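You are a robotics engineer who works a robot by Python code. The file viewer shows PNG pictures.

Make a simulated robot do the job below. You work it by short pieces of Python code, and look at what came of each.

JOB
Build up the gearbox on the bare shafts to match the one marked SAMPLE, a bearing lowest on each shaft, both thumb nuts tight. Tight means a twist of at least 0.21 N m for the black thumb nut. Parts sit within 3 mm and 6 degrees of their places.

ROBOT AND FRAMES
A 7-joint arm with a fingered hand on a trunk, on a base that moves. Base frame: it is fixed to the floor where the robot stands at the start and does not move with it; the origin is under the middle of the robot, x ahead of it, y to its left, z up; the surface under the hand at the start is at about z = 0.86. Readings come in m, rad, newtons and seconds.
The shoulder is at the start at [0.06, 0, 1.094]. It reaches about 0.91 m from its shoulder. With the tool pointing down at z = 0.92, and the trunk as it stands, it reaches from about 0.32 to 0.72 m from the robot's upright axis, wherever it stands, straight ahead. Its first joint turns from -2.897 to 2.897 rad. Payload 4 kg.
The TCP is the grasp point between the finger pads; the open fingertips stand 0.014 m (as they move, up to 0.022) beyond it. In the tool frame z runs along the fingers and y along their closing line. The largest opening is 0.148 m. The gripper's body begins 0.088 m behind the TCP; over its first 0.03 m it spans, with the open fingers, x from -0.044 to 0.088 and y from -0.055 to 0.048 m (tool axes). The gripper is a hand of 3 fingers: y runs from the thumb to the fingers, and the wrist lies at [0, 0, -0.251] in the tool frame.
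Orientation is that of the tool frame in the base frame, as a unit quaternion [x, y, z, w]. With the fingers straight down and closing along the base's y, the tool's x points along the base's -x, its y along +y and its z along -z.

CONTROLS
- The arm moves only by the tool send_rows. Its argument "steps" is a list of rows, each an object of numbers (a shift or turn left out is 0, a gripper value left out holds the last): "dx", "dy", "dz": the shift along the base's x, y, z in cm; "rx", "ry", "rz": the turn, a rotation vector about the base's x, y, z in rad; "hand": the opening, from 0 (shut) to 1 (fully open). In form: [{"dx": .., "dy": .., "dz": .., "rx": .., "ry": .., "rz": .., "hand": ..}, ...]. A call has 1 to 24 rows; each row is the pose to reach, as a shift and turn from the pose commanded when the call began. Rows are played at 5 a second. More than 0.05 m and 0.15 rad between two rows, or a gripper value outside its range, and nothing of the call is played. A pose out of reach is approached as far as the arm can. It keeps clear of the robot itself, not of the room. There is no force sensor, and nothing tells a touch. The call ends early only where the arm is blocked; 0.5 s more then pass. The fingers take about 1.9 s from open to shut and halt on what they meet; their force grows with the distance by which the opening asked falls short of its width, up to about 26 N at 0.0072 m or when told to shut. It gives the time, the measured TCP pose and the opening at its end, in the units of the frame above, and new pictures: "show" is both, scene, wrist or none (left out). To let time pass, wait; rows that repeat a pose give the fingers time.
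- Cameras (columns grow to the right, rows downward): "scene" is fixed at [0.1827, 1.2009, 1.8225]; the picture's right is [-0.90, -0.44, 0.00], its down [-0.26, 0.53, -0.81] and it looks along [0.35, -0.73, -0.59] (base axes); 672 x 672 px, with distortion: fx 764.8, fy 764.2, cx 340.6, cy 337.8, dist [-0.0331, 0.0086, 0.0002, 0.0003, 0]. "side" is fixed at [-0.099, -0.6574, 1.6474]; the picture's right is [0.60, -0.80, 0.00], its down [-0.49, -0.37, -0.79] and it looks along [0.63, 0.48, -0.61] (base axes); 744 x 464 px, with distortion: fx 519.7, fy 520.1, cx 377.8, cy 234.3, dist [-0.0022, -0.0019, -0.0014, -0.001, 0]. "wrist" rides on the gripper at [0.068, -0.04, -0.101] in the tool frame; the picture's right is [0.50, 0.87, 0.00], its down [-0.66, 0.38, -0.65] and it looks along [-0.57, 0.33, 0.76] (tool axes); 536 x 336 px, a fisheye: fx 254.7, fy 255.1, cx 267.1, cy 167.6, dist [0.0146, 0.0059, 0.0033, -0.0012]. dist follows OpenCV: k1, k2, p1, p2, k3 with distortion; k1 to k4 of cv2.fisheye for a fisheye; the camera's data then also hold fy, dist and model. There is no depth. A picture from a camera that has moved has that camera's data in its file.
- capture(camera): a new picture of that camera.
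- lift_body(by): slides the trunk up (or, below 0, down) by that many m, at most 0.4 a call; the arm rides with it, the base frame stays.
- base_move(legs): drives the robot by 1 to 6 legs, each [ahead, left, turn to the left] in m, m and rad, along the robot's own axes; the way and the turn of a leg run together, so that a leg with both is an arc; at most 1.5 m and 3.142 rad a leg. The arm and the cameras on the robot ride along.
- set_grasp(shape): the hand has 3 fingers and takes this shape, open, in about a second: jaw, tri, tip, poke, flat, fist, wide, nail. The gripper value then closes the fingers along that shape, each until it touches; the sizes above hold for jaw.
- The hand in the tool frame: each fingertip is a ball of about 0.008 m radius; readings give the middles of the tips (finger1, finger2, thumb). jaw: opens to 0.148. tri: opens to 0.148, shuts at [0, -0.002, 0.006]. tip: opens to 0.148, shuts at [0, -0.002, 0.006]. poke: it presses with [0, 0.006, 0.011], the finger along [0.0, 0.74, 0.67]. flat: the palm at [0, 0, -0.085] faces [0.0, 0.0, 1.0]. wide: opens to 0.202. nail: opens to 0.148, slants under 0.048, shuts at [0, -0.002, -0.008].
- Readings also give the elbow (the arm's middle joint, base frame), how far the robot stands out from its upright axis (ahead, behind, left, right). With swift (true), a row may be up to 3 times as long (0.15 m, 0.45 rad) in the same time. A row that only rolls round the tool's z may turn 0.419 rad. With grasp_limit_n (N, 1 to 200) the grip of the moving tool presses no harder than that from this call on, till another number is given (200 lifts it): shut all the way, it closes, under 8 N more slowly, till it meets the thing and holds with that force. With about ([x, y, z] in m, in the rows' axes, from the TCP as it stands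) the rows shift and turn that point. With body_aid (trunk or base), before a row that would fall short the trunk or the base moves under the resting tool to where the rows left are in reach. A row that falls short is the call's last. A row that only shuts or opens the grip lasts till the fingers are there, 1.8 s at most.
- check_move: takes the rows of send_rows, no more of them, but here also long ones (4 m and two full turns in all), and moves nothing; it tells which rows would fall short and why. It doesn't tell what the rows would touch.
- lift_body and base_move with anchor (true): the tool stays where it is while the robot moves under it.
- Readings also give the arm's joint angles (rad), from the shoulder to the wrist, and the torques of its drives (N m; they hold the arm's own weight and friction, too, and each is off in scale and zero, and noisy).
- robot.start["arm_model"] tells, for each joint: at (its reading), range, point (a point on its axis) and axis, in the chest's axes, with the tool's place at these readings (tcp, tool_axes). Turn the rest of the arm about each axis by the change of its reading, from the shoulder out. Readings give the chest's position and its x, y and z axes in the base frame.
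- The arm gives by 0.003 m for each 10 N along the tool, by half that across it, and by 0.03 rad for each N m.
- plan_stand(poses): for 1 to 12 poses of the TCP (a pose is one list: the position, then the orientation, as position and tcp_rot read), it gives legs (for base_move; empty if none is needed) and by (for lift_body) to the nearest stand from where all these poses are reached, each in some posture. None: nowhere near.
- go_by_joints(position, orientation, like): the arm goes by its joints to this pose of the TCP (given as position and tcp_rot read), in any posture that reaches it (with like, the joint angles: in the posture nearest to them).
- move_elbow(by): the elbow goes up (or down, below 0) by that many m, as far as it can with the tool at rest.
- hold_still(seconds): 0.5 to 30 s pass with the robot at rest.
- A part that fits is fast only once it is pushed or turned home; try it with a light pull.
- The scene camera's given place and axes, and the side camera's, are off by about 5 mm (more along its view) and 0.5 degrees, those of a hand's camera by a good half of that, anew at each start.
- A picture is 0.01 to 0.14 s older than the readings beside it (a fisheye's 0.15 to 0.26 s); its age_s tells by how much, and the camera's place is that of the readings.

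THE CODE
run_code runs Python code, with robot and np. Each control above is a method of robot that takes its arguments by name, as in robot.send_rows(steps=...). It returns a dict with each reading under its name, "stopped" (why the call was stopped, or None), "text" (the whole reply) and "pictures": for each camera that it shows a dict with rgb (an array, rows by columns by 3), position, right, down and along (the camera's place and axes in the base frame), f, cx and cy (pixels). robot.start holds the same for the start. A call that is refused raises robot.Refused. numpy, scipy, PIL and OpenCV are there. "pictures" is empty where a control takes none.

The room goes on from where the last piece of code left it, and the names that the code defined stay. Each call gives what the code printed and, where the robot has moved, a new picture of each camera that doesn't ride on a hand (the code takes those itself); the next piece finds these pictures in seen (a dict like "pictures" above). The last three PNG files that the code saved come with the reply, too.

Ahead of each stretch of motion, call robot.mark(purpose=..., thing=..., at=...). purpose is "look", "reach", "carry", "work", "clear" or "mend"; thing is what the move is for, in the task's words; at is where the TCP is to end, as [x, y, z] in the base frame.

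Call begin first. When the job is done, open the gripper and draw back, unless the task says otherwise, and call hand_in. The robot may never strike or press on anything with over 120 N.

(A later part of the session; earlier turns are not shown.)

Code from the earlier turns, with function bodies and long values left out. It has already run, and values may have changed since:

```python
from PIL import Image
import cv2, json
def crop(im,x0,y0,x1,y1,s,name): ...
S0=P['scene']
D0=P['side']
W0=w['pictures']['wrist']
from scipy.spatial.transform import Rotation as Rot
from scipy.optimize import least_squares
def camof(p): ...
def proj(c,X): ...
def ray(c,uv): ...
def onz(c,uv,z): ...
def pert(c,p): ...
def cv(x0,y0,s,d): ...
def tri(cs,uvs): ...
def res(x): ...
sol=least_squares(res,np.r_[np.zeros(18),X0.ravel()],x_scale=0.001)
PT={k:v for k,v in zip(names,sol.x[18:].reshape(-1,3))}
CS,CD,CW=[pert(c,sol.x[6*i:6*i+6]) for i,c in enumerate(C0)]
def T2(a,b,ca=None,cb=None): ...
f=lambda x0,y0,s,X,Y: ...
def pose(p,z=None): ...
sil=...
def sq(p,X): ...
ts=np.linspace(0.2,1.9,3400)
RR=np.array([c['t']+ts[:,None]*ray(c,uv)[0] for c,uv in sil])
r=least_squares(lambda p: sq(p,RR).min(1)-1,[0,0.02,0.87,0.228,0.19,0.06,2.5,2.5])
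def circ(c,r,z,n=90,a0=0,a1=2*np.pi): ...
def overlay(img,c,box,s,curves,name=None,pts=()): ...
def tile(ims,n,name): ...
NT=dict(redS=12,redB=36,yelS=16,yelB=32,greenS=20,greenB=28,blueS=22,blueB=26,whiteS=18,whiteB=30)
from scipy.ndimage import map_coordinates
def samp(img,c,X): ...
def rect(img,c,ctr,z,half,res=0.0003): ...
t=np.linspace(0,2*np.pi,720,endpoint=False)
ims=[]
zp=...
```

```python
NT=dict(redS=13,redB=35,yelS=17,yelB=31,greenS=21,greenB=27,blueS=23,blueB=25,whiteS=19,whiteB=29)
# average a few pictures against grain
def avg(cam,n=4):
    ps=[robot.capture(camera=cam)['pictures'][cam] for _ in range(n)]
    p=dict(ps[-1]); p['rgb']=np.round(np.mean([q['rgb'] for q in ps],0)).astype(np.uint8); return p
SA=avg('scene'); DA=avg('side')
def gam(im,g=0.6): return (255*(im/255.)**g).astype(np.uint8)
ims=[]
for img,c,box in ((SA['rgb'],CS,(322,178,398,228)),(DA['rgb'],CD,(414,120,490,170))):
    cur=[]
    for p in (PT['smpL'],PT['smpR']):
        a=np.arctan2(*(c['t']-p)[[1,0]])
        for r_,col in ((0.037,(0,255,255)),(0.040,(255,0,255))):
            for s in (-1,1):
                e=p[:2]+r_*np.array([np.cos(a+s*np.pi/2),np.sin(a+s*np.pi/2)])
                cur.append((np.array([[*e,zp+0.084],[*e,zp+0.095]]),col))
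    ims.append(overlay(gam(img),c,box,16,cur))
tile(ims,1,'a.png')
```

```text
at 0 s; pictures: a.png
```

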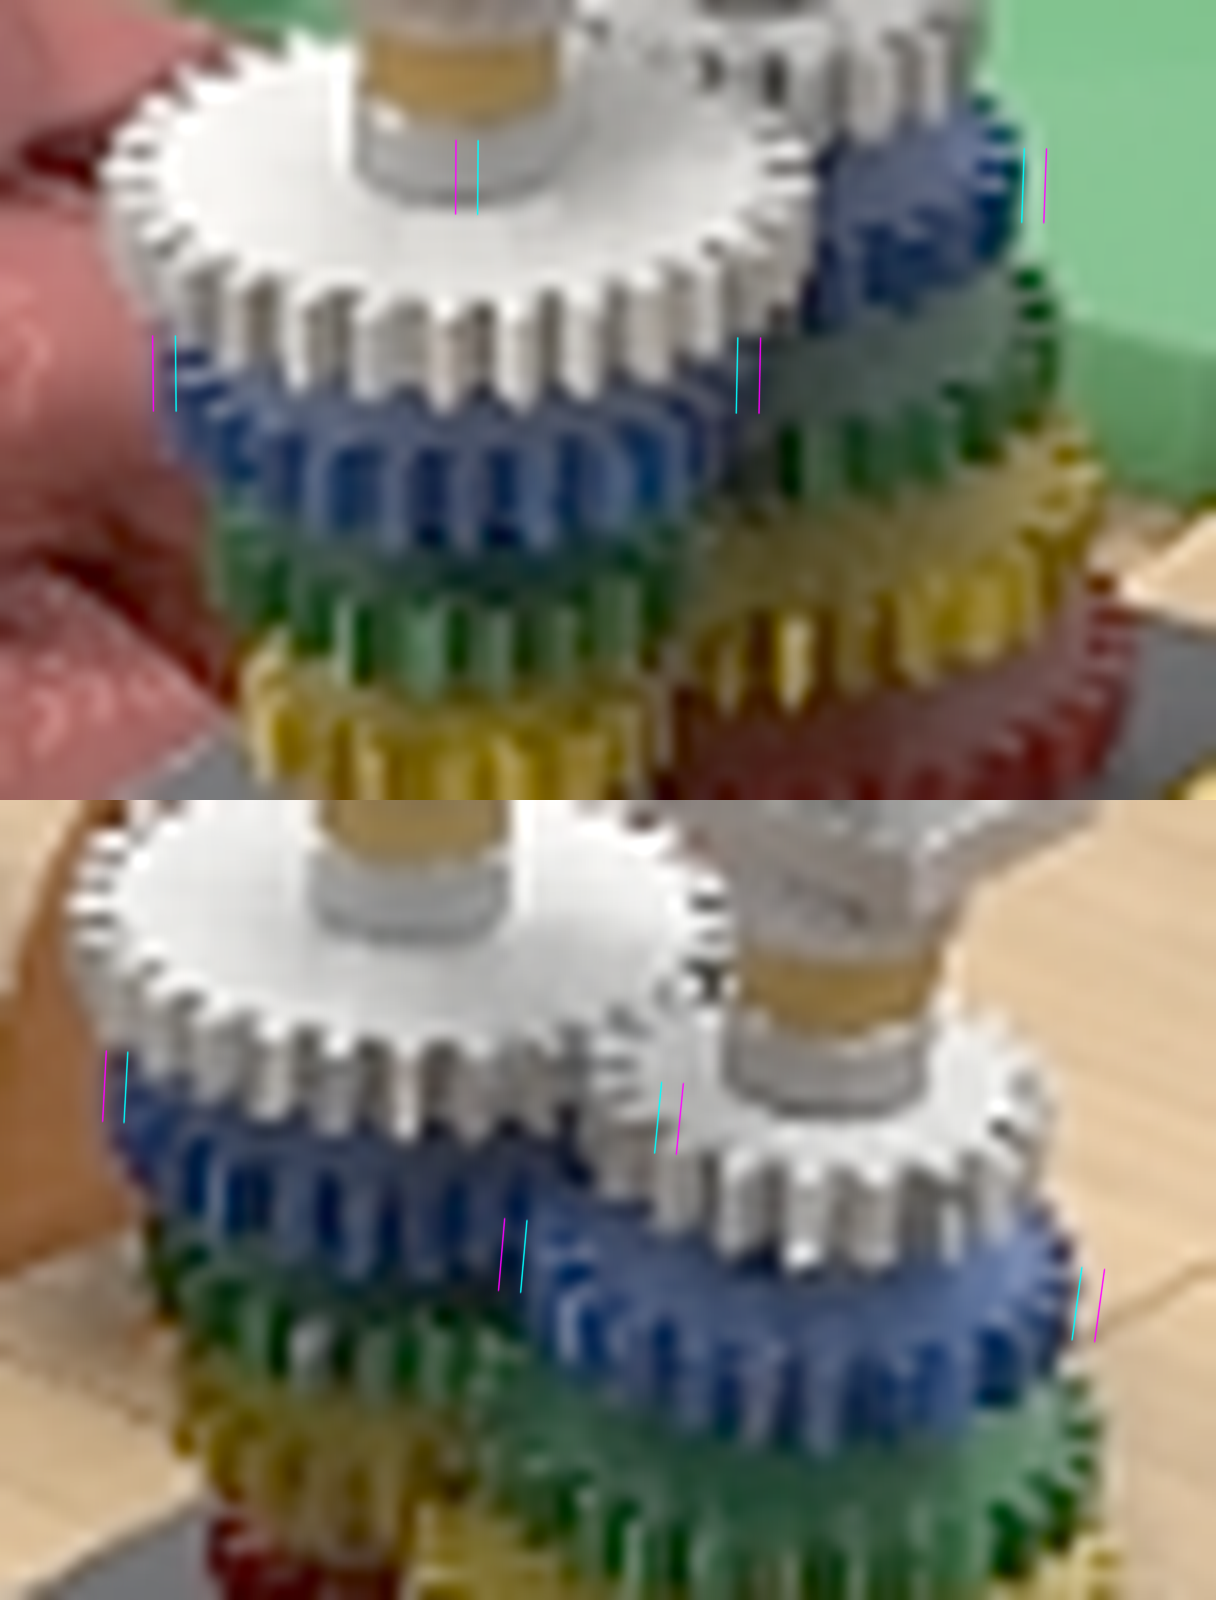

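```python
import time
RD=np.diag([-1.,1,-1])
def Rz(a): return Rot.from_rotvec([0,0,a]).as_matrix()
def Ry_(yaw): return Rz(np.radians(yaw))@RD
ST=dict(p=np.array([0.3262,-0.1321,1.2327]),R=RD.copy(),h=1.0,last=robot.start)
LOG=[]
def H(wd): return float(np.clip(wd/0.148,0,1))
def brief(r):
    R=Rot.from_quat(r['tcp_rot']).as_matrix(); e=Rot.from_matrix(R@ST['R'].T).as_rotvec()
    print('t',r['t'],'pos',r['position'],'err mm',((np.array(r['position'])-ST['p'])*1000).round(1),'rot err',e.round(3),'w',r['gripper_width'],'stopped',r['stopped'])
    print('   tips',r['fingertips'],'q',r['joint angles'],'tq',r['joint torques'],'chest',r['chest position'])
def play(poses,**kw):
    """poses: list of (p,R,h) absolute"""
    r=None
    for i in range(0,len(poses),24):
        ch=poses[i:i+24]; rows=[]
        for p,R,h in ch:
            d=(p-ST['p'])*100; rv=Rot.from_matrix(R@ST['R'].T).as_rotvec()
            row=dict(dx=float(d[0]),dy=float(d[1]),dz=float(d[2]),rx=float(rv[0]),ry=float(rv[1]),rz=float(rv[2]))
            if h is not None: row['hand']=float(h)
            rows.append(row)
        r=robot.send_rows(steps=rows,**kw)
        ST['p']=ch[-1][0].copy(); ST['R']=ch[-1][1].copy()
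        hs=[h for _,_,h in ch if h is not None]
        if hs: ST['h']=hs[-1]
        ST['last']=r
        if r['stopped']:
            print('STOPPED',r['text']); raise RuntimeError('stopped')
    return r
def path(wps,R1=None,h1=None,v=0.045,vend=0.012,blend=0.04,rspan=(0,1),hspan=(0,1),v0=0.015):
    """smooth path through waypoints (corners rounded), eased at both ends"""
    Pn=[ST['p']]+[np.array(w,float) for w in wps]; pts=[Pn[0]]
    for i in range(1,len(Pn)-1):
        a,b,c=Pn[i-1],Pn[i],Pn[i+1]; la=np.linalg.norm(b-a); lc=np.linalg.norm(c-b)
        d=min(blend,la*0.5,lc*0.5); s=b+(a-b)/max(la,1e-9)*d; e=b+(c-b)/max(lc,1e-9)*d
        for u in np.linspace(0,1,15): pts.append((1-u)**2*s+2*u*(1-u)*b+u*u*e)
    pts.append(Pn[-1]); pts=np.array(pts)
    s=np.r_[0,np.cumsum(np.linalg.norm(np.diff(pts,axis=0),axis=1)+1e-12)]; L=s[-1]
    R0=ST['R']; R1=R0 if R1 is None else R1; rv=Rot.from_matrix(R1@R0.T).as_rotvec(); ang=np.linalg.norm(rv)
    if ang>1e-6: v=min(v,0.135*L*(rspan[1]-rspan[0])/ang)
    n=1
    while True:
        st=np.array([min(v,v0*(1+i)**1.0,vend*(n-i)**1.0) for i in range(n)])
        if st.sum()>=L-1e-9: break
        n+=1
    ss=np.cumsum(st)*L/st.sum(); out=[]
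    for x in ss:
        p=np.array([np.interp(x,s,pts[:,k]) for k in range(3)]); u=x/L
        ur=np.clip((u-rspan[0])/(rspan[1]-rspan[0]),0,1)
        h=None
        if h1 is not None and u>=hspan[0]: h=h1
        out.append((p,Rot.from_rotvec(rv*ur).as_matrix()@R0,h))
    return out
def go(wps,R1=None,h1=None,kw={},**k):
    r=play(path(wps,R1,h1,**k),**kw); brief(r); return r
def wpic(tag):
    time.sleep(0.3)
    r=robot.capture(camera='wrist'); p=r['pictures']['wrist']
    e=dict(tag=tag,rgb=p['rgb'],cam=camof(p),cp=ST['p'].copy(),cR=ST['R'].copy(),rd=ST['last'],cap={k:v for k,v in r.items() if k!='pictures'}); LOG.append(e); return e
HE=sol.x[12:18].copy()
def wc(e): return pert(e['cam'],HE)
def save(im,name,s=2.5): Image.fromarray(im).resize((int(im.shape[1]*s),int(im.shape[0]*s)),Image.LANCZOS).save(name)
LOG.append(dict(tag='start',rgb=W0['rgb'],cam=camof(W0),cp=ST['p'].copy(),cR=RD.copy(),rd=robot.start))
Y0=-38
b=PT['brg2']
robot.mark(purpose='reach',thing='bearing',at=[float(b[0]),float(b[1]),0.877])
go([[b[0],b[1],1.06],[b[0],b[1],0.96]],Ry_(Y0),H(0.05),blend=0.08)
e=wpic('brg2_hover'); print(e['cap'].keys())
overlay(e['rgb'],wc(e),(0,0,536,336),2.5,[circ(PT[k],0.016,PT[k][2]) for k in ('brg1','brg2','brg3','nutA','yelS','blueS','bush1')],'a.png',pts=[PT[k] for k in ('sFR','sNR','sFL','sNL','tipL','tipR')])
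```

```text
t 2.9 pos [0.5881, -0.0751, 0.9589] err mm [-0.2  1.2 -1.1] rot err [0.003 0.001 0.001] w 0.0492 stopped None
   tips [[0.0289, 0.017, 0.0056], [-0.0295, 0.0171, 0.0065], [-0.0002, -0.0333, 0.0061]] q [0.202, 0.658, 0.089, 1.429, -0.061, 1.061, -1.007] tq [-0.02, -16.97, 0.36, -6.68, -0.02, 0.06, 0.04] chest [0.0003, -0.0001, 1.0926]
dict_keys(['stopped', 'text', 'taken'])
at 3 s; pictures: scene, side, a.png
```

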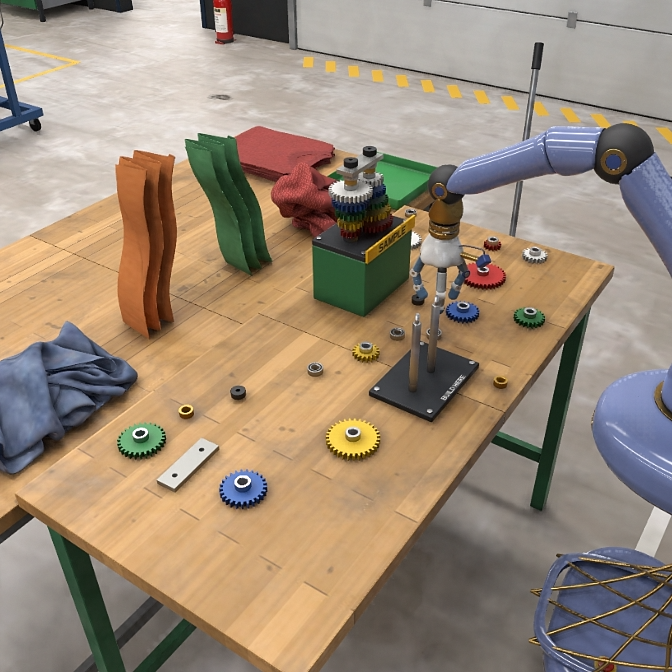

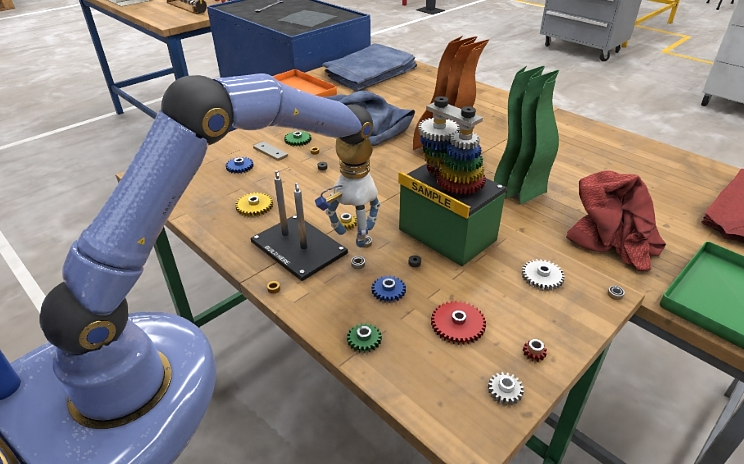

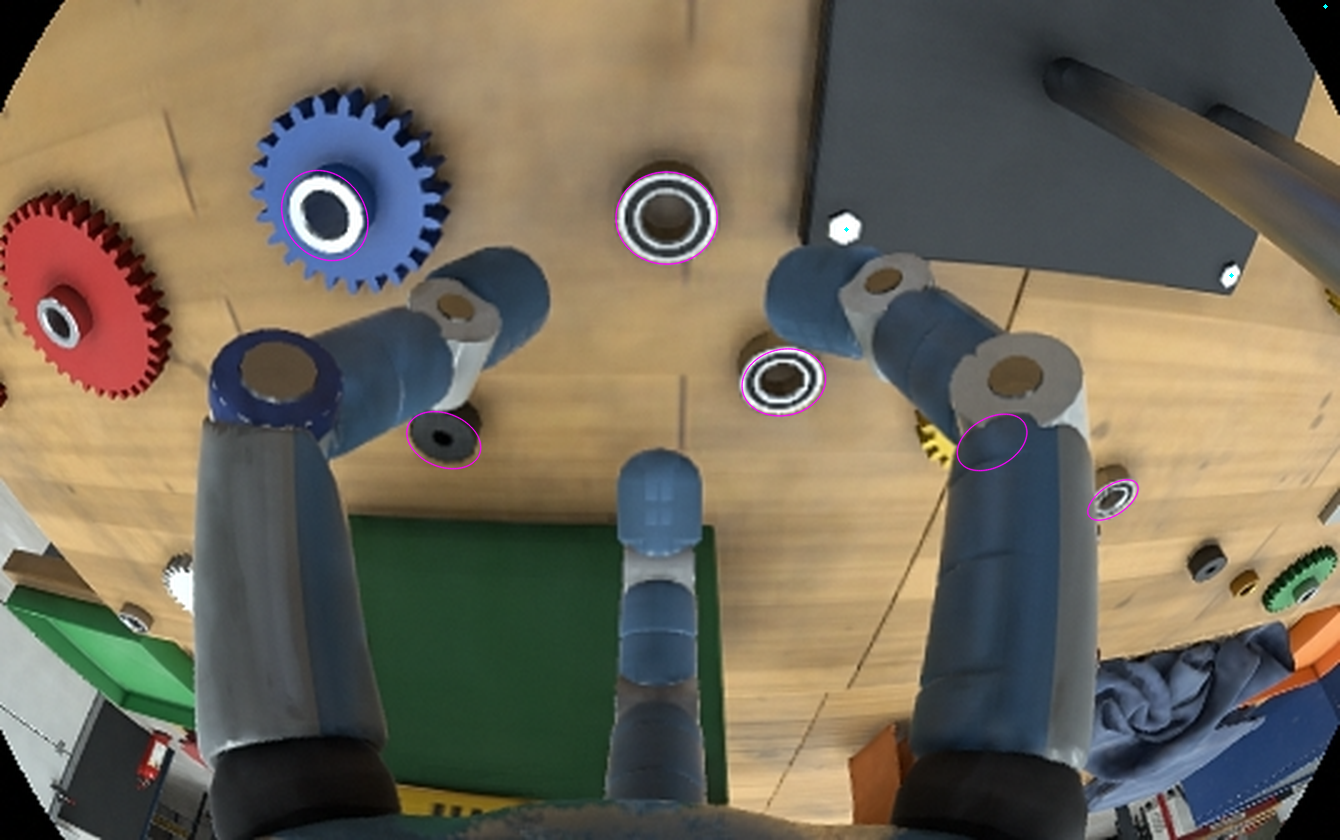

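```python
go([[b[0],b[1],0.878]],vend=0.008)
e1=wpic('brg2_down')
r=play([(ST['p'],ST['R'],H(0.022))],grasp_limit_n=12); brief(r)
e2=wpic('brg2_grip')
tile([overlay(e['rgb'],wc(e),(150,50,390,250),4,[circ(PT[k],0.016,PT[k][2]) for k in ('brg1','brg2')]) for e in (e1,e2)],2,'a.png')
```

```text
t 4.3 pos [0.5879, -0.0763, 0.8785] err mm [-0.4  0.   0.5] rot err [0.003 0.001 0.001] w 0.0492 stopped None
   tips [[0.0289, 0.017, 0.0056], [-0.0295, 0.0171, 0.0065], [-0.0002, -0.0333, 0.0061]] q [0.199, 0.778, 0.084, 1.489, -0.075, 0.881, -0.998] tq [-0.52, -16.65, 0.48, -6.19, -0.11, -0.04, 0.08] chest [0.0003, -0.0001, 1.0926]
t 5.4 pos [0.5881, -0.0761, 0.8785] err mm [-0.2  0.2  0.5] rot err [0.    0.    0.001] w 0.029 stopped None
   tips [[0.0189, 0.0101, 0.0054], [-0.0194, 0.0102, 0.0054], [-0.0001, -0.0191, 0.005]] q [0.199, 0.778, 0.084, 1.489, -0.075, 0.88, -0.998] tq [-0.24, -17.21, 0.38, -5.97, -0.06, -0.02, 0.01] chest [0.0003, -0.0001, 1.0925]
at 5 s; pictures: scene, side, a.png
```

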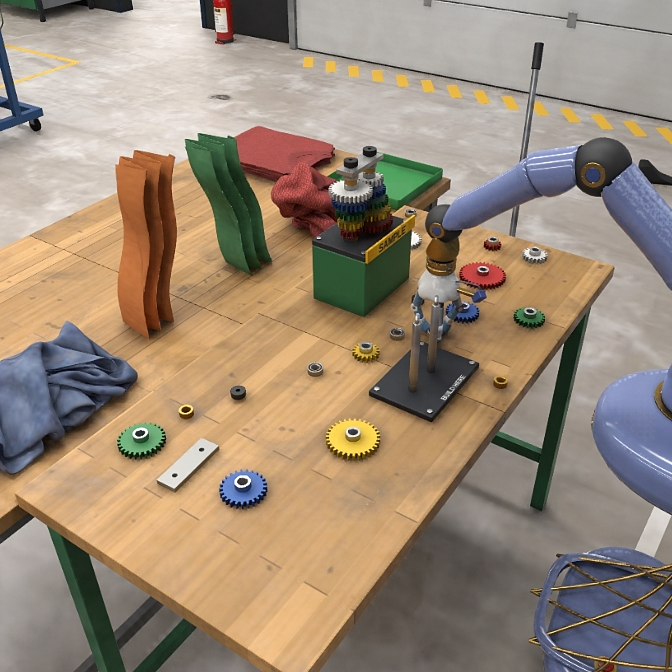

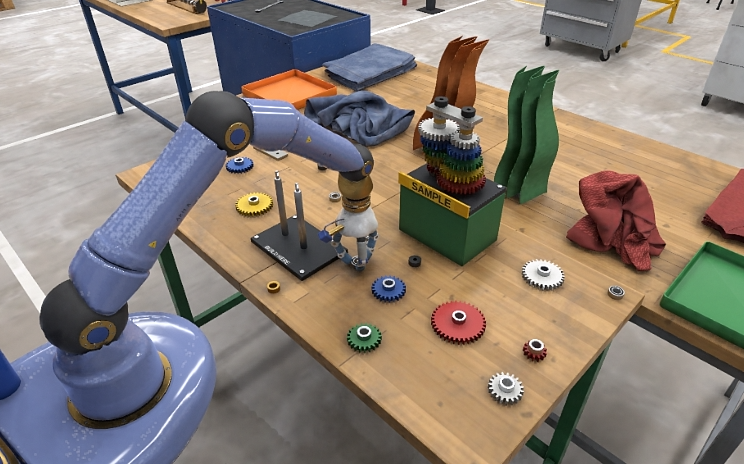

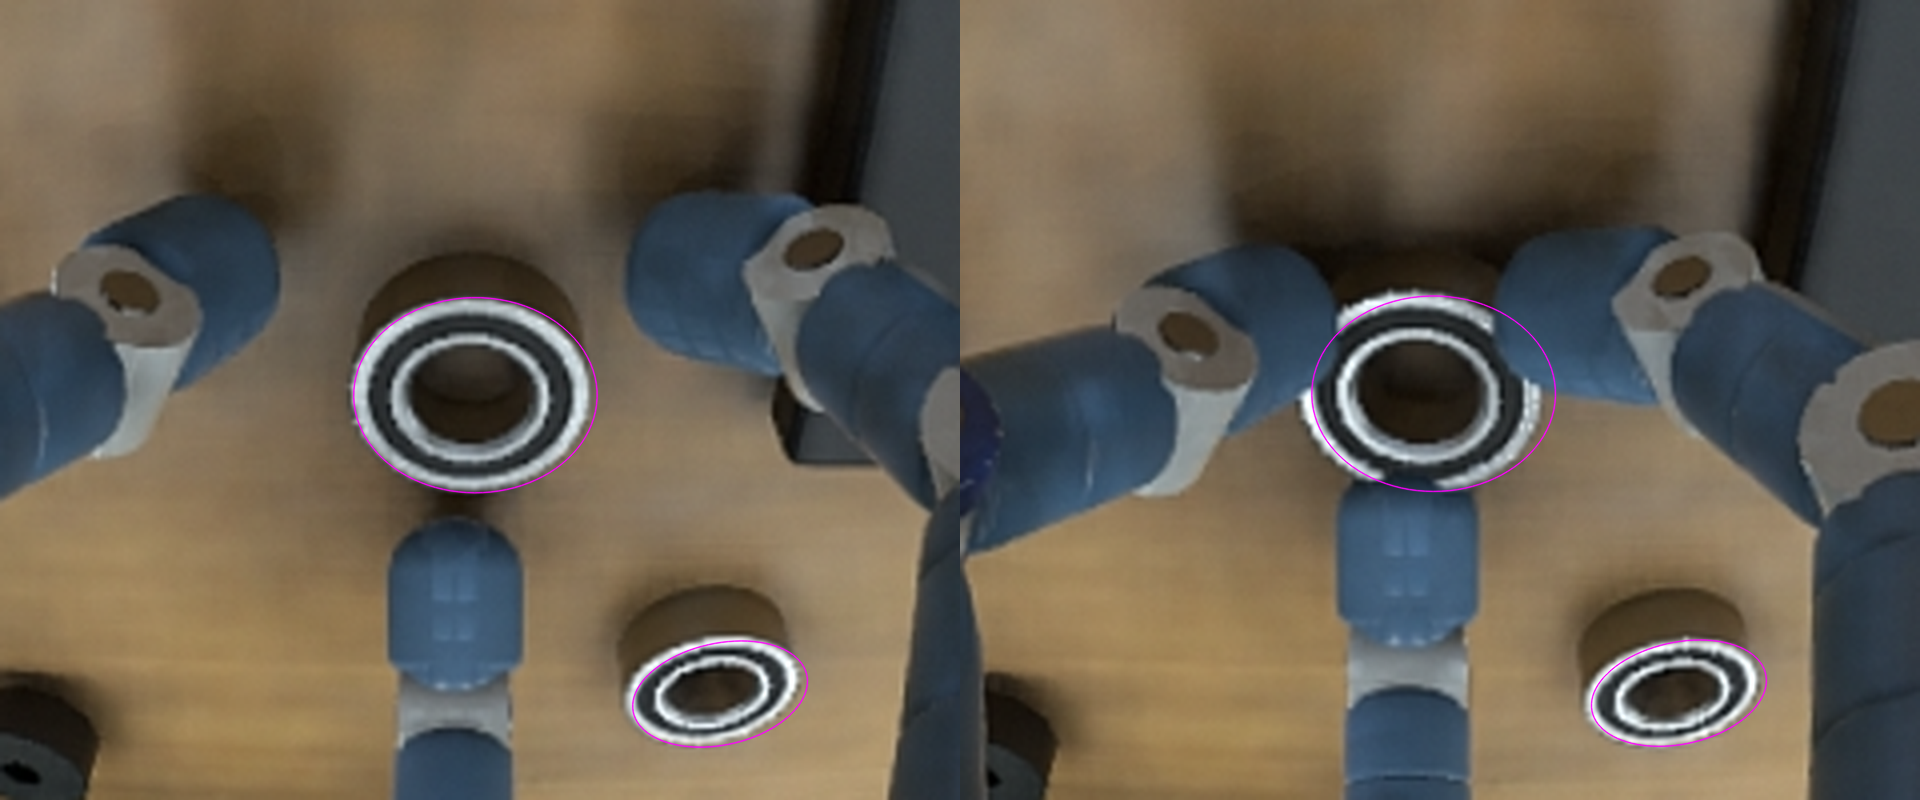

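```python
sR=PT['tipR'][:2].copy(); sL=PT['tipL'][:2].copy()
robot.mark(purpose='carry',thing='bearing onto the right shaft',at=[float(sR[0]),float(sR[1]),0.975])
go([[b[0],b[1],1.10],[sR[0],sR[1],1.105],[sR[0],sR[1],1.085]],blend=0.05)
e3=wpic('brg2_overR')
overlay(e3['rgb'],wc(e3),(100,0,536,260),3.5,[circ(s_,0.0075,1.032) for s_ in (sR,sL)]+[circ(s_,0.004,1.052) for s_ in (sR,sL)],'a.png',pts=[PT[k] for k in ('sFR','sNR','sFL','sNL','brg1','brg3','yelS','yelB','bush1')])
save(e3['rgb'],'b.png')
```

```text
t 8.0 pos [0.5481, 0.0556, 1.0859] err mm [-0.2  0.6  0.9] rot err [-0.002  0.001  0.001] w 0.0282 stopped None
   tips [[0.0176, 0.008, 0.0048], [-0.0173, 0.0081, 0.0042], [-0.0004, -0.0154, 0.0025]] q [0.0, 0.422, 0.159, 1.419, -0.066, 1.307, -0.744] tq [-0.06, -14.09, 0.52, -7.33, 0.04, 0.04, 0.0] chest [0.0003, -0.0, 1.0926]
at 8 s; pictures: scene, side, a.png, b.png
```

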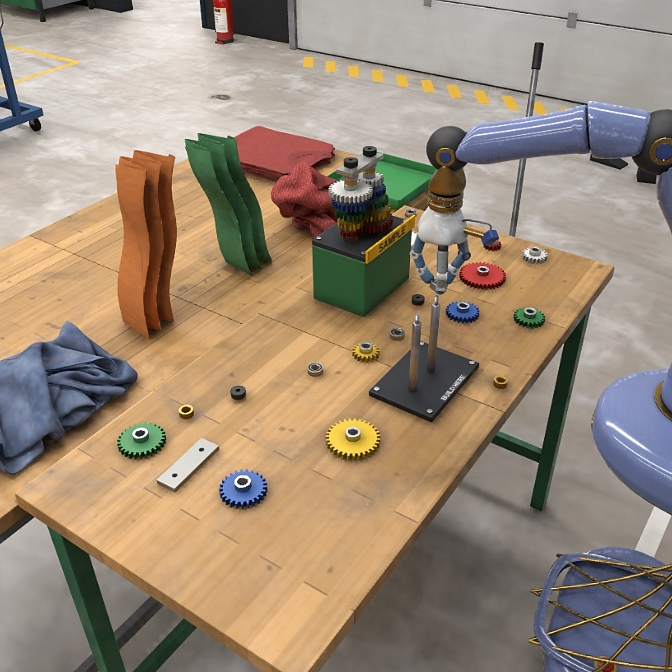

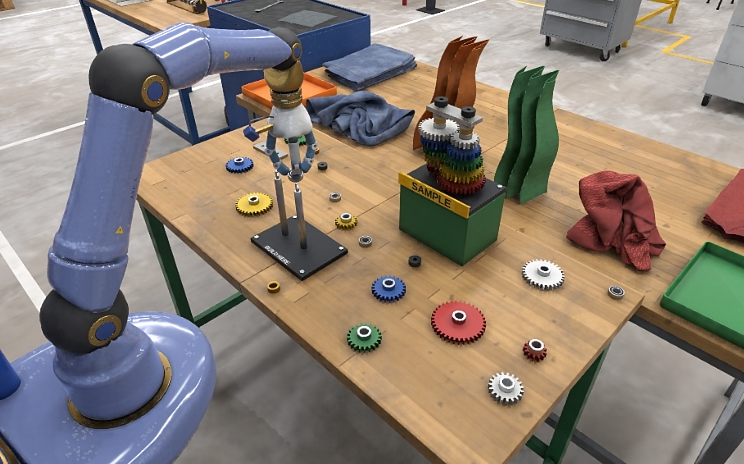

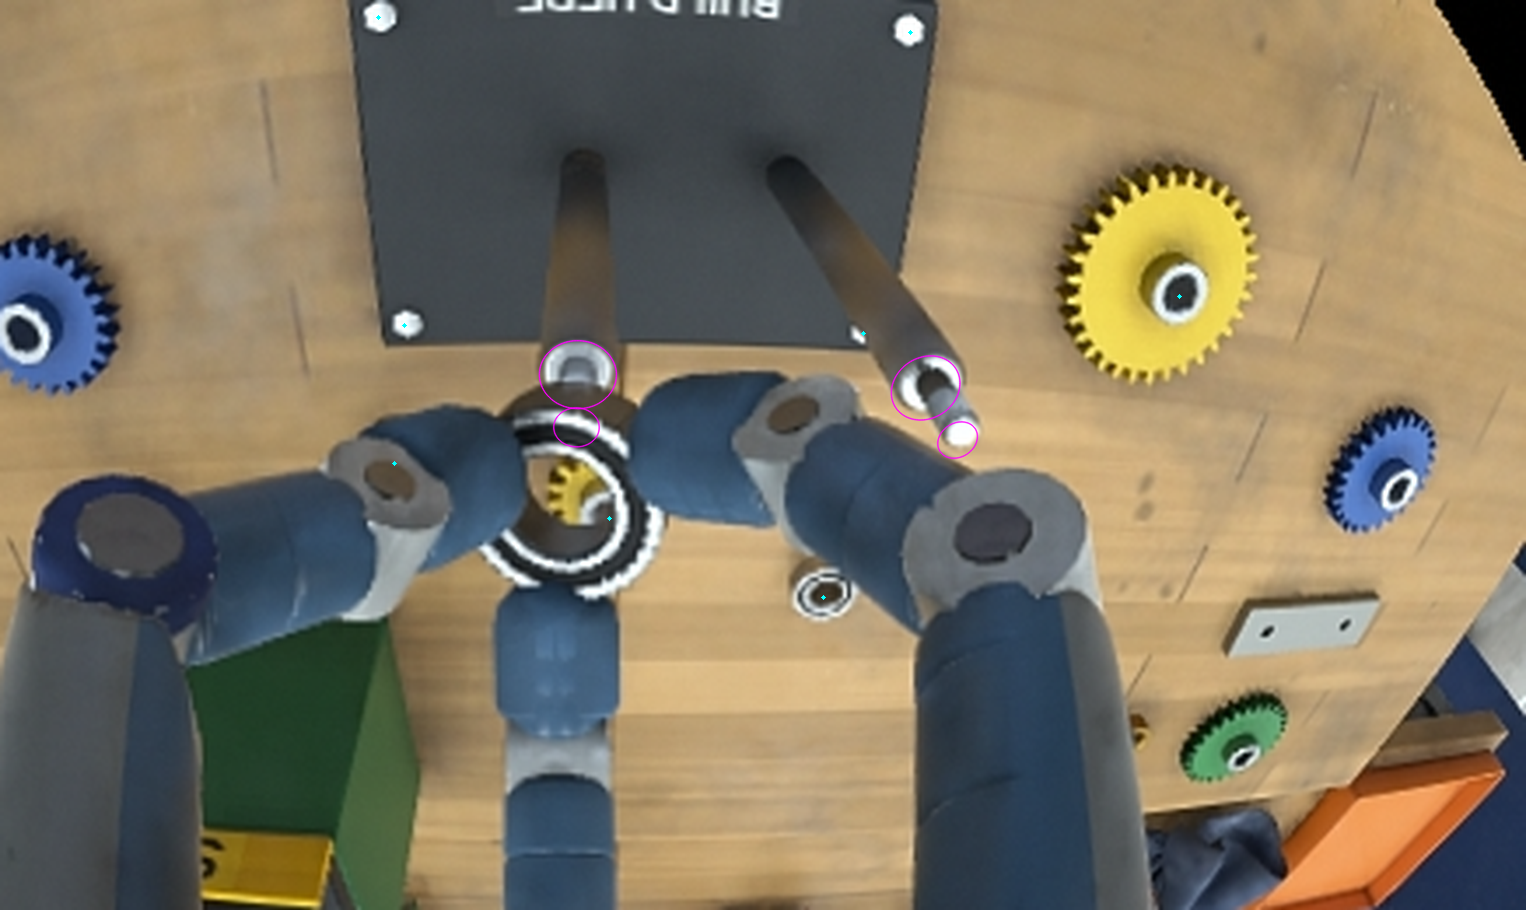

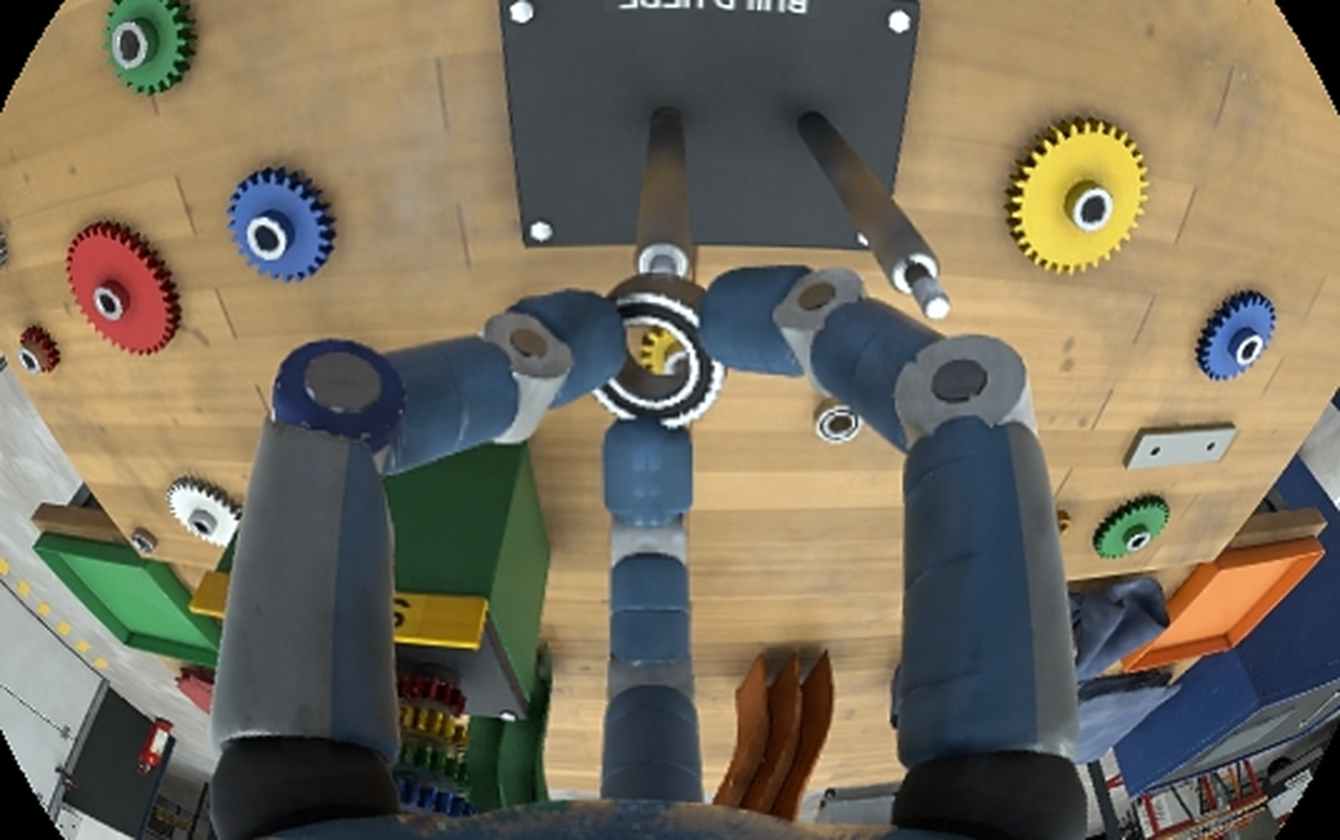

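```python
def gray(im): return im.astype(float).mean(2)
def basis(n):
    n=n/np.linalg.norm(n); u=np.cross([0,1,0],n); u/=np.linalg.norm(u); return u,np.cross(n,u),n
def ring3(c,r,tilt,t):
    u,v,n=basis(np.array([tilt[0],tilt[1],1.])); return c+r*(np.cos(t)[:,None]*u+np.sin(t)[:,None]*v)
def around(img,c,X,hw,hh,s,curves=(),g=1.0):
    u=proj(c,X)[0]; return overlay(gam(img,g),c,(round(u[0])-hw,round(u[1])-hh,round(u[0])+hw,round(u[1])+hh),s,curves)
X=ST['p']+[0,0,-0.005]
tile([around(seen['scene']['rgb'],CS,X,30,30,11),around(seen['side']['rgb'],CD,X,30,30,11),overlay(e3['rgb'],wc(e3),(215,85,315,185),6.6,[]),overlay(e2['rgb'],wc(e2),(215,85,315,185),6.6,[])],2,'a.png')
```

```text
at 8 s; pictures: a.png
```

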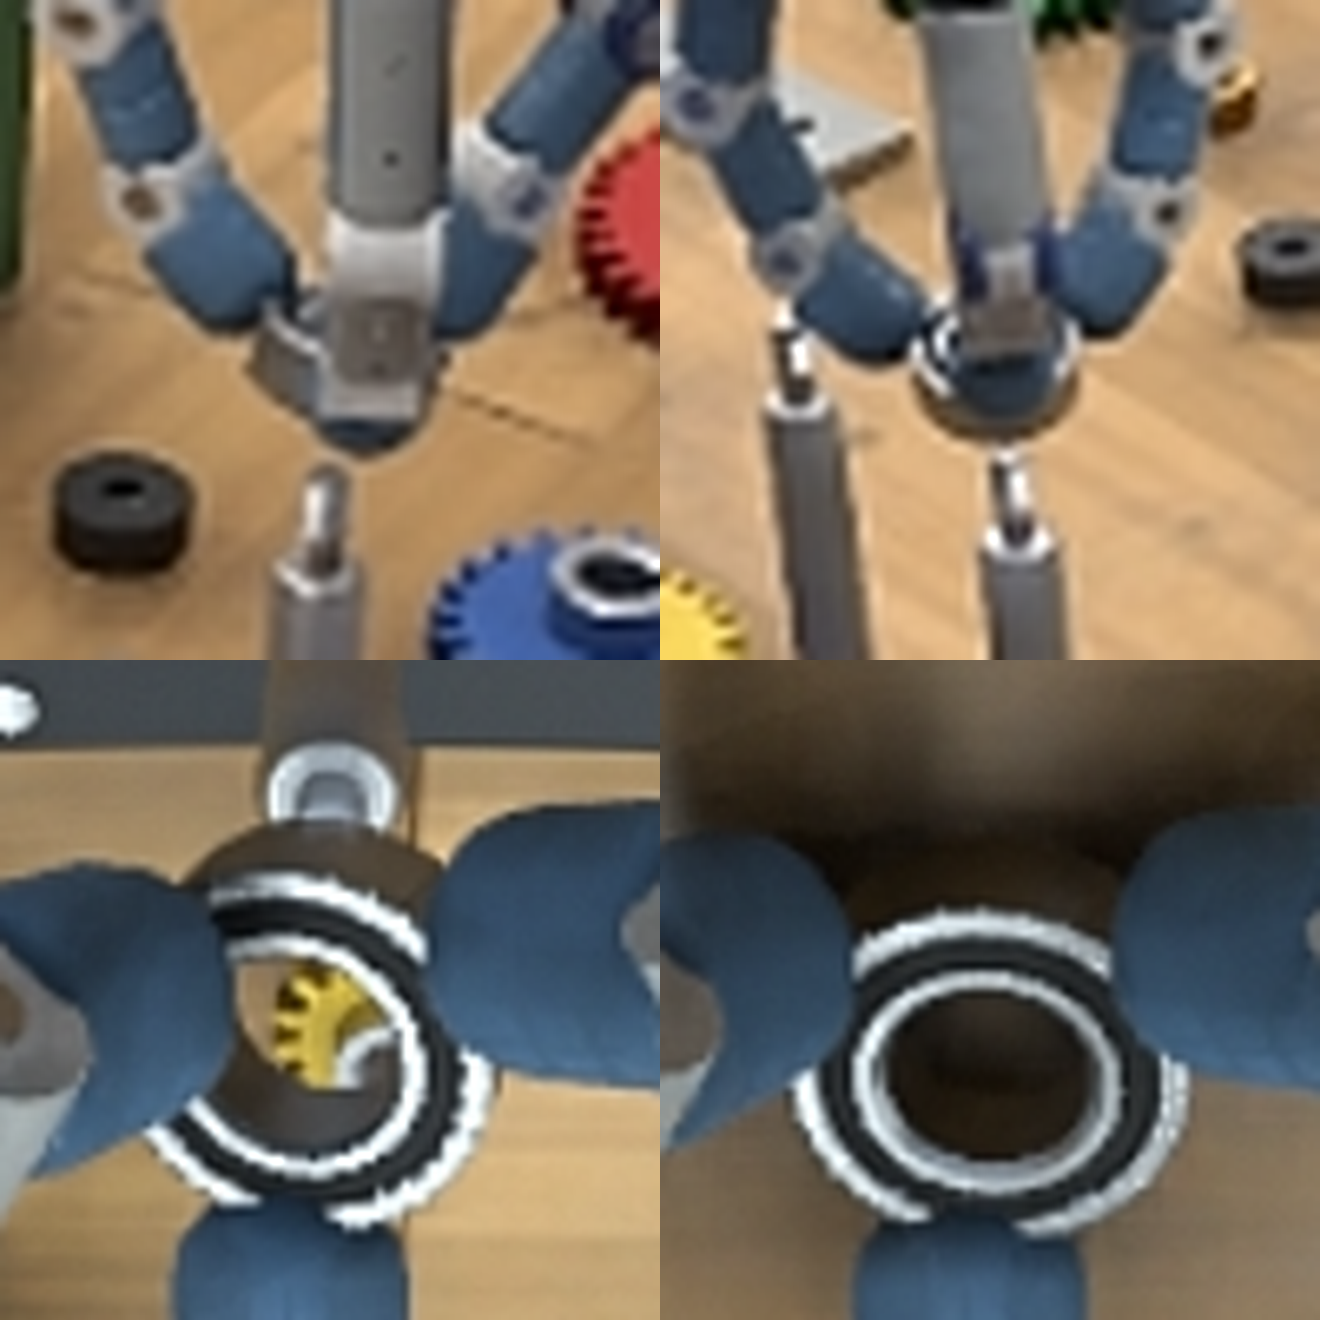

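```python
FIX=[dict(tag='start',S=SA['rgb'],D=DA['rgb'],rd=robot.start)]
def keep(tag): FIX.append(dict(tag=tag,S=seen['scene']['rgb'].copy(),D=seen['side']['rgb'].copy(),rd=ST['last']))
keep('brg2_overR')
def tipsW(rd):
    R=Rot.from_quat(rd['tcp_rot']).as_matrix(); return np.array(rd['position'])+np.array(rd['fingertips'])@R.T
def ball(c,X,r=0.008):
    u,v,n=basis(X-c['t']); t=np.linspace(0,2*np.pi,40); return X+r*(np.cos(t)[:,None]*u+np.sin(t)[:,None]*v)
ims=[]
for F in FIX:
    T=tipsW(F['rd'])
    for img,c in ((F['S'],CS),(F['D'],CD)):
        ims.append(around(img,c,T.mean(0),62 if F['tag']=='start' else 31,40 if F['tag']=='start' else 20,7 if F['tag']=='start' else 14,[ball(c,x) for x in T]))
tile(ims,2,'a.png')
ims=[]
for e in (LOG[0],e1):
    T=tipsW(e['rd']); ims.append(overlay(e['rgb'],wc(e),(60,40,480,270),3.5,[ball(wc(e),x) for x in T]))
tile(ims,1,'b.png')
```

```text
at 8 s; pictures: a.png, b.png
```

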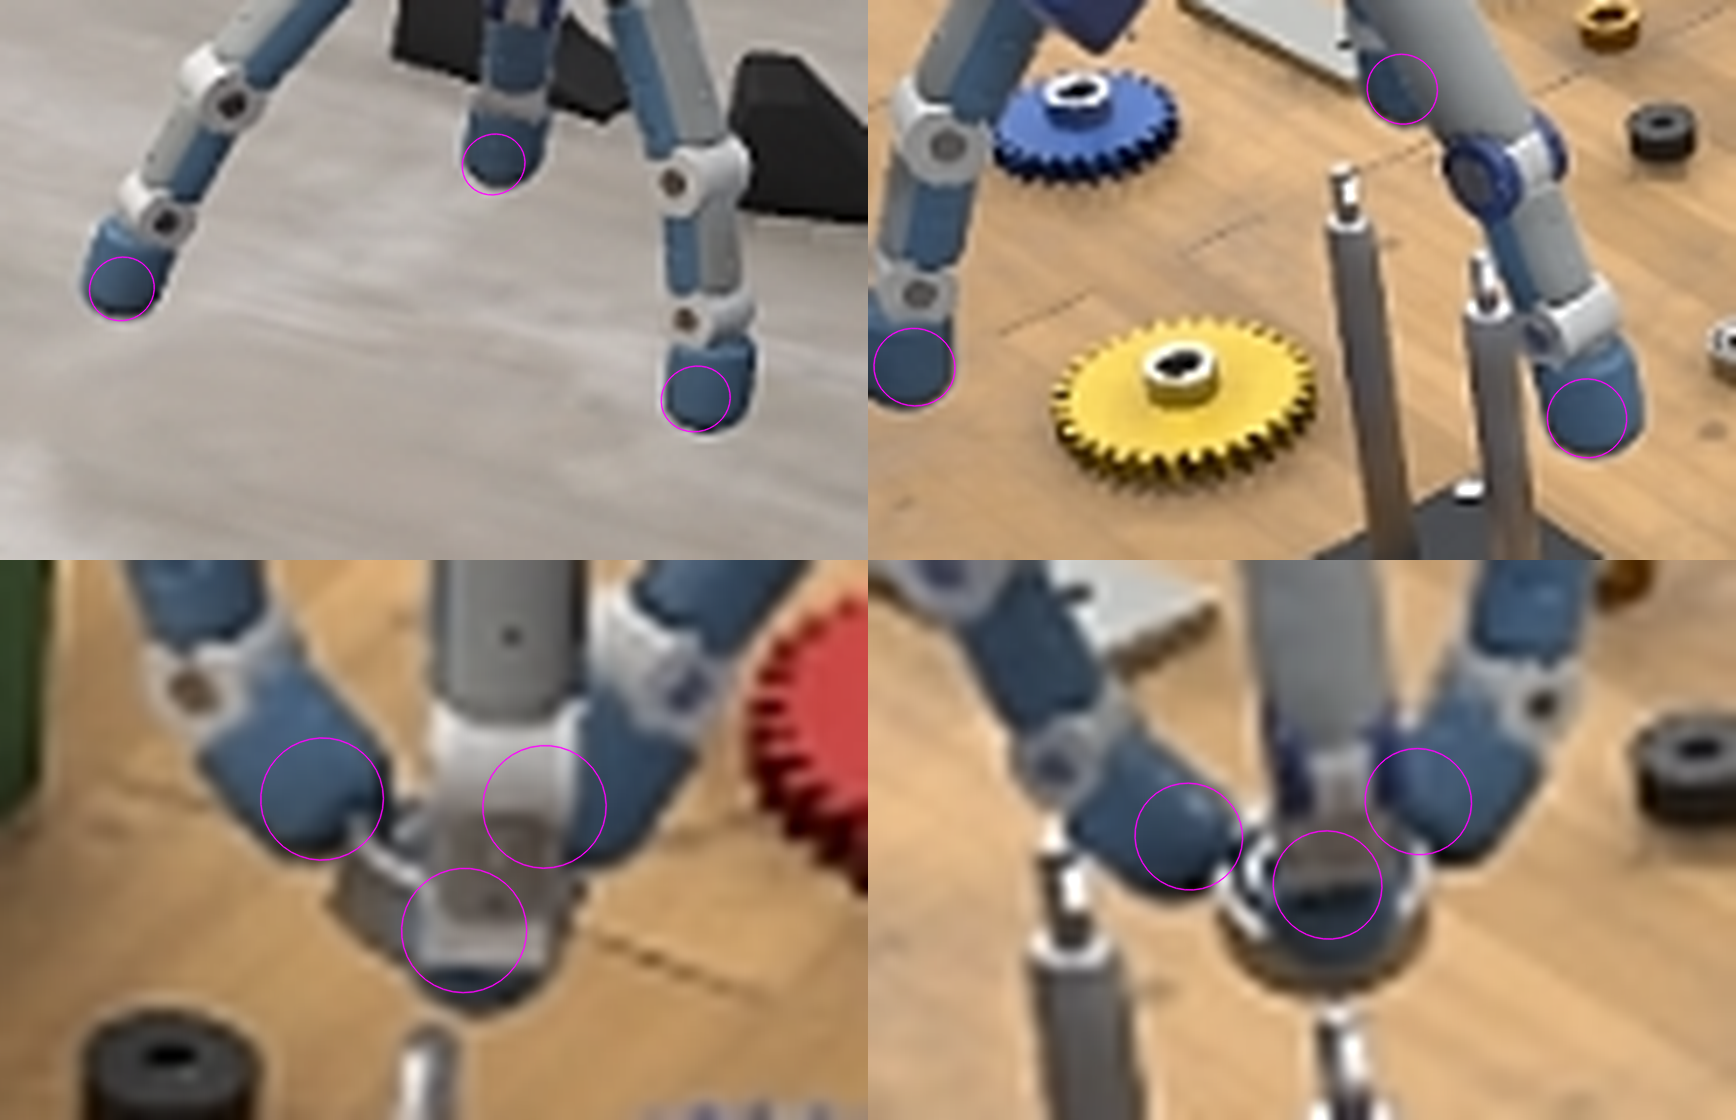

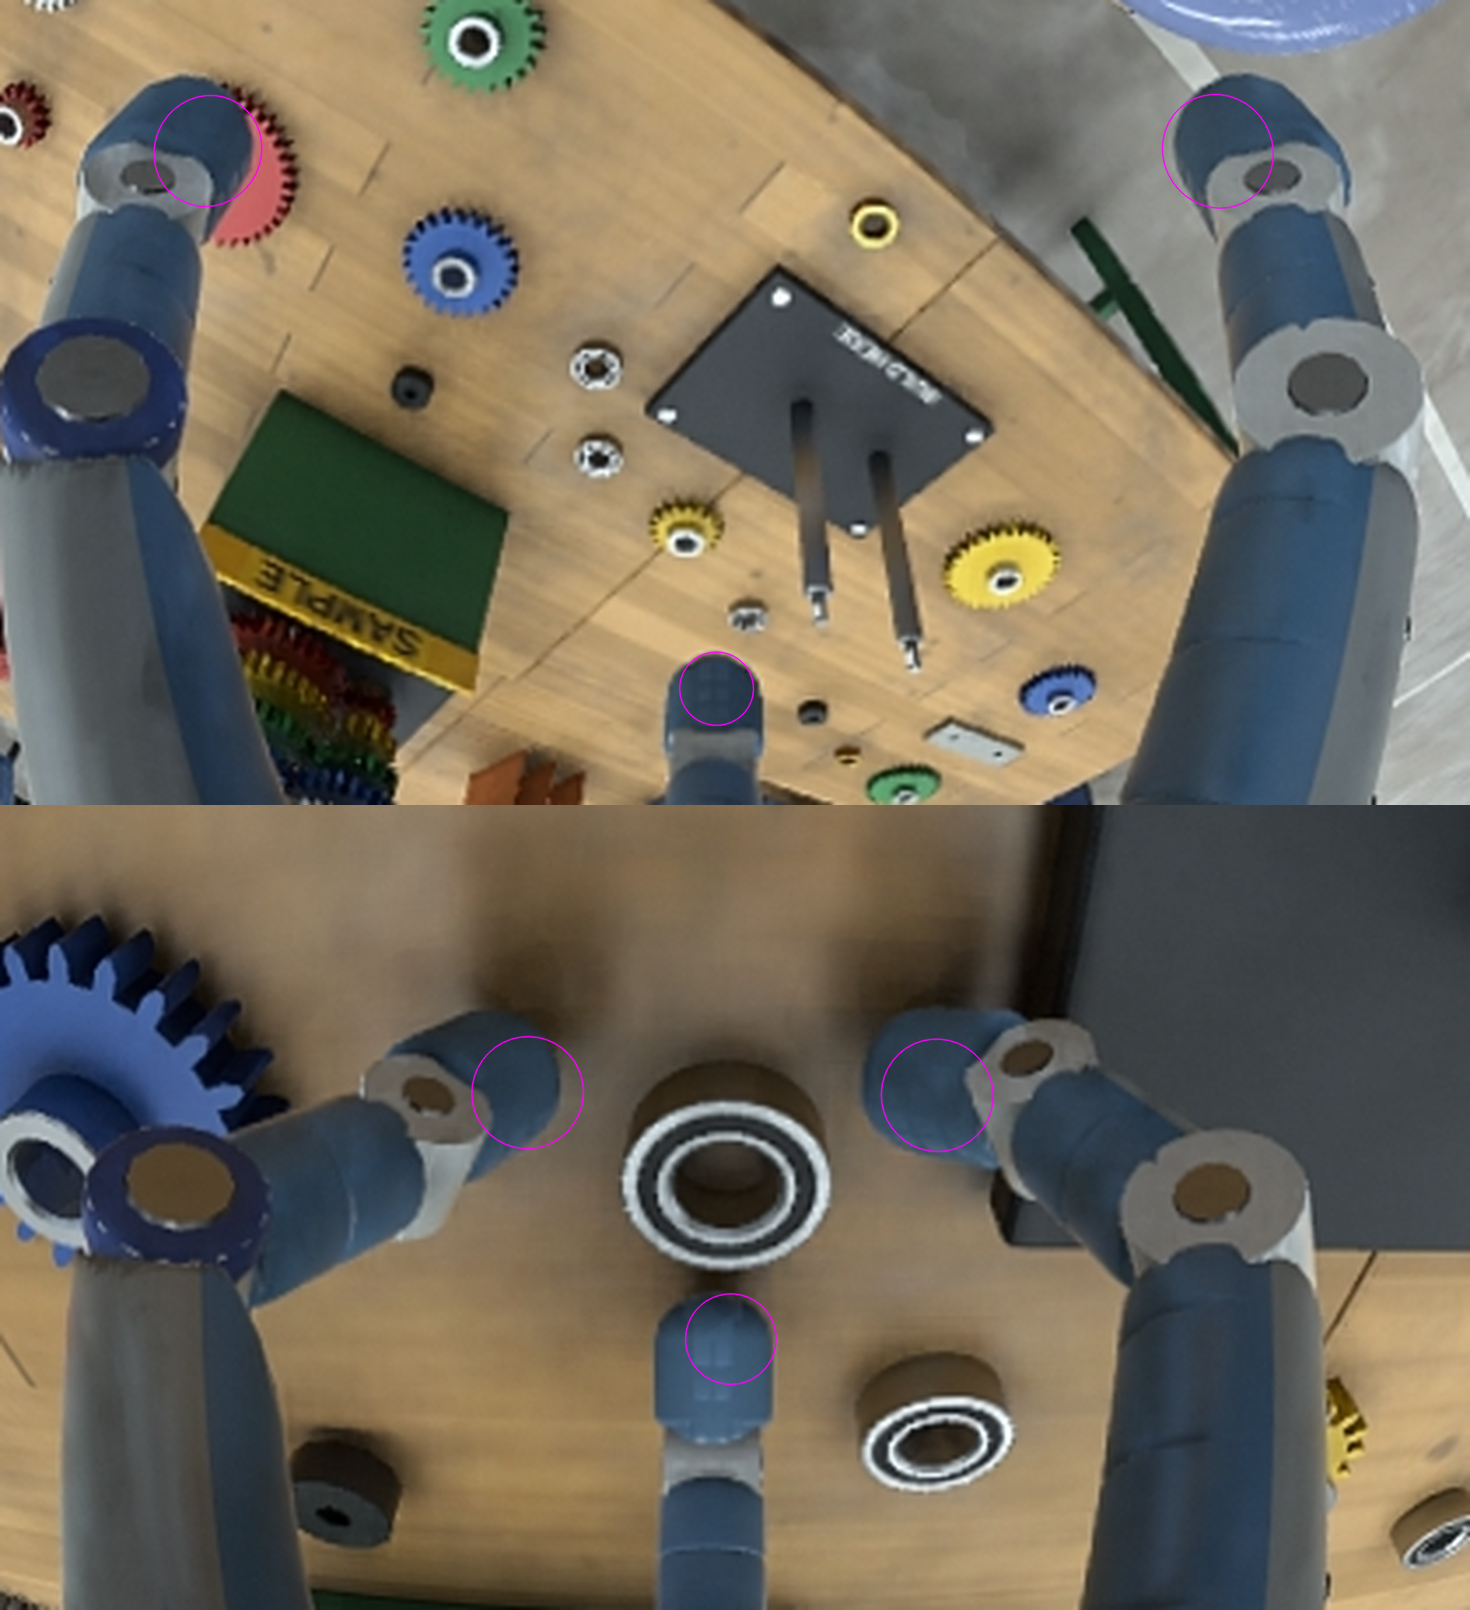

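```python
for e in LOG:
    rd=e['rd']; R=Rot.from_quat(rd['tcp_rot']).as_matrix()
    print(e['tag'],R.T@(e['cam']['t']-rd['position']),'cmd',e['cR'].T@(e['cam']['t']-e['cp']),Rot.from_matrix(e['cR'].T@e['cam']['R']).as_rotvec(),e['cap'])
for i in range(3):
    p=robot.capture(camera='wrist')['pictures']['wrist']; print(p['position'],p['along'],p['age_s'])
```

```text
Traceback (most recent call last):
  File "code16", line 4, in <module>
    print(e['tag'],R.T@(e['cam']['t']-rd['position']),'cmd',e['cR'].T@(e['cam']['t']-e['cp']),Rot.from_matrix(e['cR'].T@e['cam']['R']).as_rotvec(),e['cap'])
                                                                                                                                                   ~^^^^^^^
KeyError: 'cap'
at 8 s; pictures: none, as the robot has not moved
```

```python
for e in LOG:
    rd=e['rd']; R=Rot.from_quat(rd['tcp_rot']).as_matrix()
    print(e['tag'],R.T@(e['cam']['t']-rd['position']),'cmd',e['cR'].T@(e['cam']['t']-e['cp']),Rot.from_matrix(e['cR'].T@e['cam']['R']).as_rotvec(),e.get('cap'))
for i in range(3):
    p=robot.capture(camera='wrist')['pictures']['wrist']; print(p['position'],p['along'],p['age_s'])
```

```text
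start [ 0.071  -0.0377 -0.1021] cmd [ 0.0709 -0.0382 -0.1027] [-0.6444 -0.3722  1.0018] None
brg2_hover [ 0.0693 -0.0397 -0.1025] cmd [ 0.0699 -0.039  -0.1015] [-0.6438 -0.371   1.0021] {'stopped': None, 'text': 'taken', 'taken': ''}
brg2_down [ 0.0695 -0.0401 -0.1014] cmd [ 0.0695 -0.0405 -0.102 ] [-0.6423 -0.3712  1.0027] {'stopped': None, 'text': 'taken', 'taken': ''}
brg2_grip [ 0.0692 -0.0402 -0.1015] cmd [ 0.0694 -0.0402 -0.102 ] [-0.6426 -0.3714  1.0024] {'stopped': None, 'text': 'taken', 'taken': ''}
brg2_overR [ 0.0702 -0.0387 -0.1013] cmd [ 0.0708 -0.0382 -0.1022] [-0.6423 -0.3724  1.0012] {'stopped': None, 'text': 'taken', 'taken': ''}
[0.469  0.0684 1.1872] [ 0.6454 -0.0919 -0.7582] 0.194
[0.469  0.0684 1.1872] [ 0.6454 -0.0919 -0.7582] 0.194
[0.469  0.0684 1.1872] [ 0.6454 -0.0919 -0.7582] 0.194
at 8 s; pictures: none, as the robot has not moved
```

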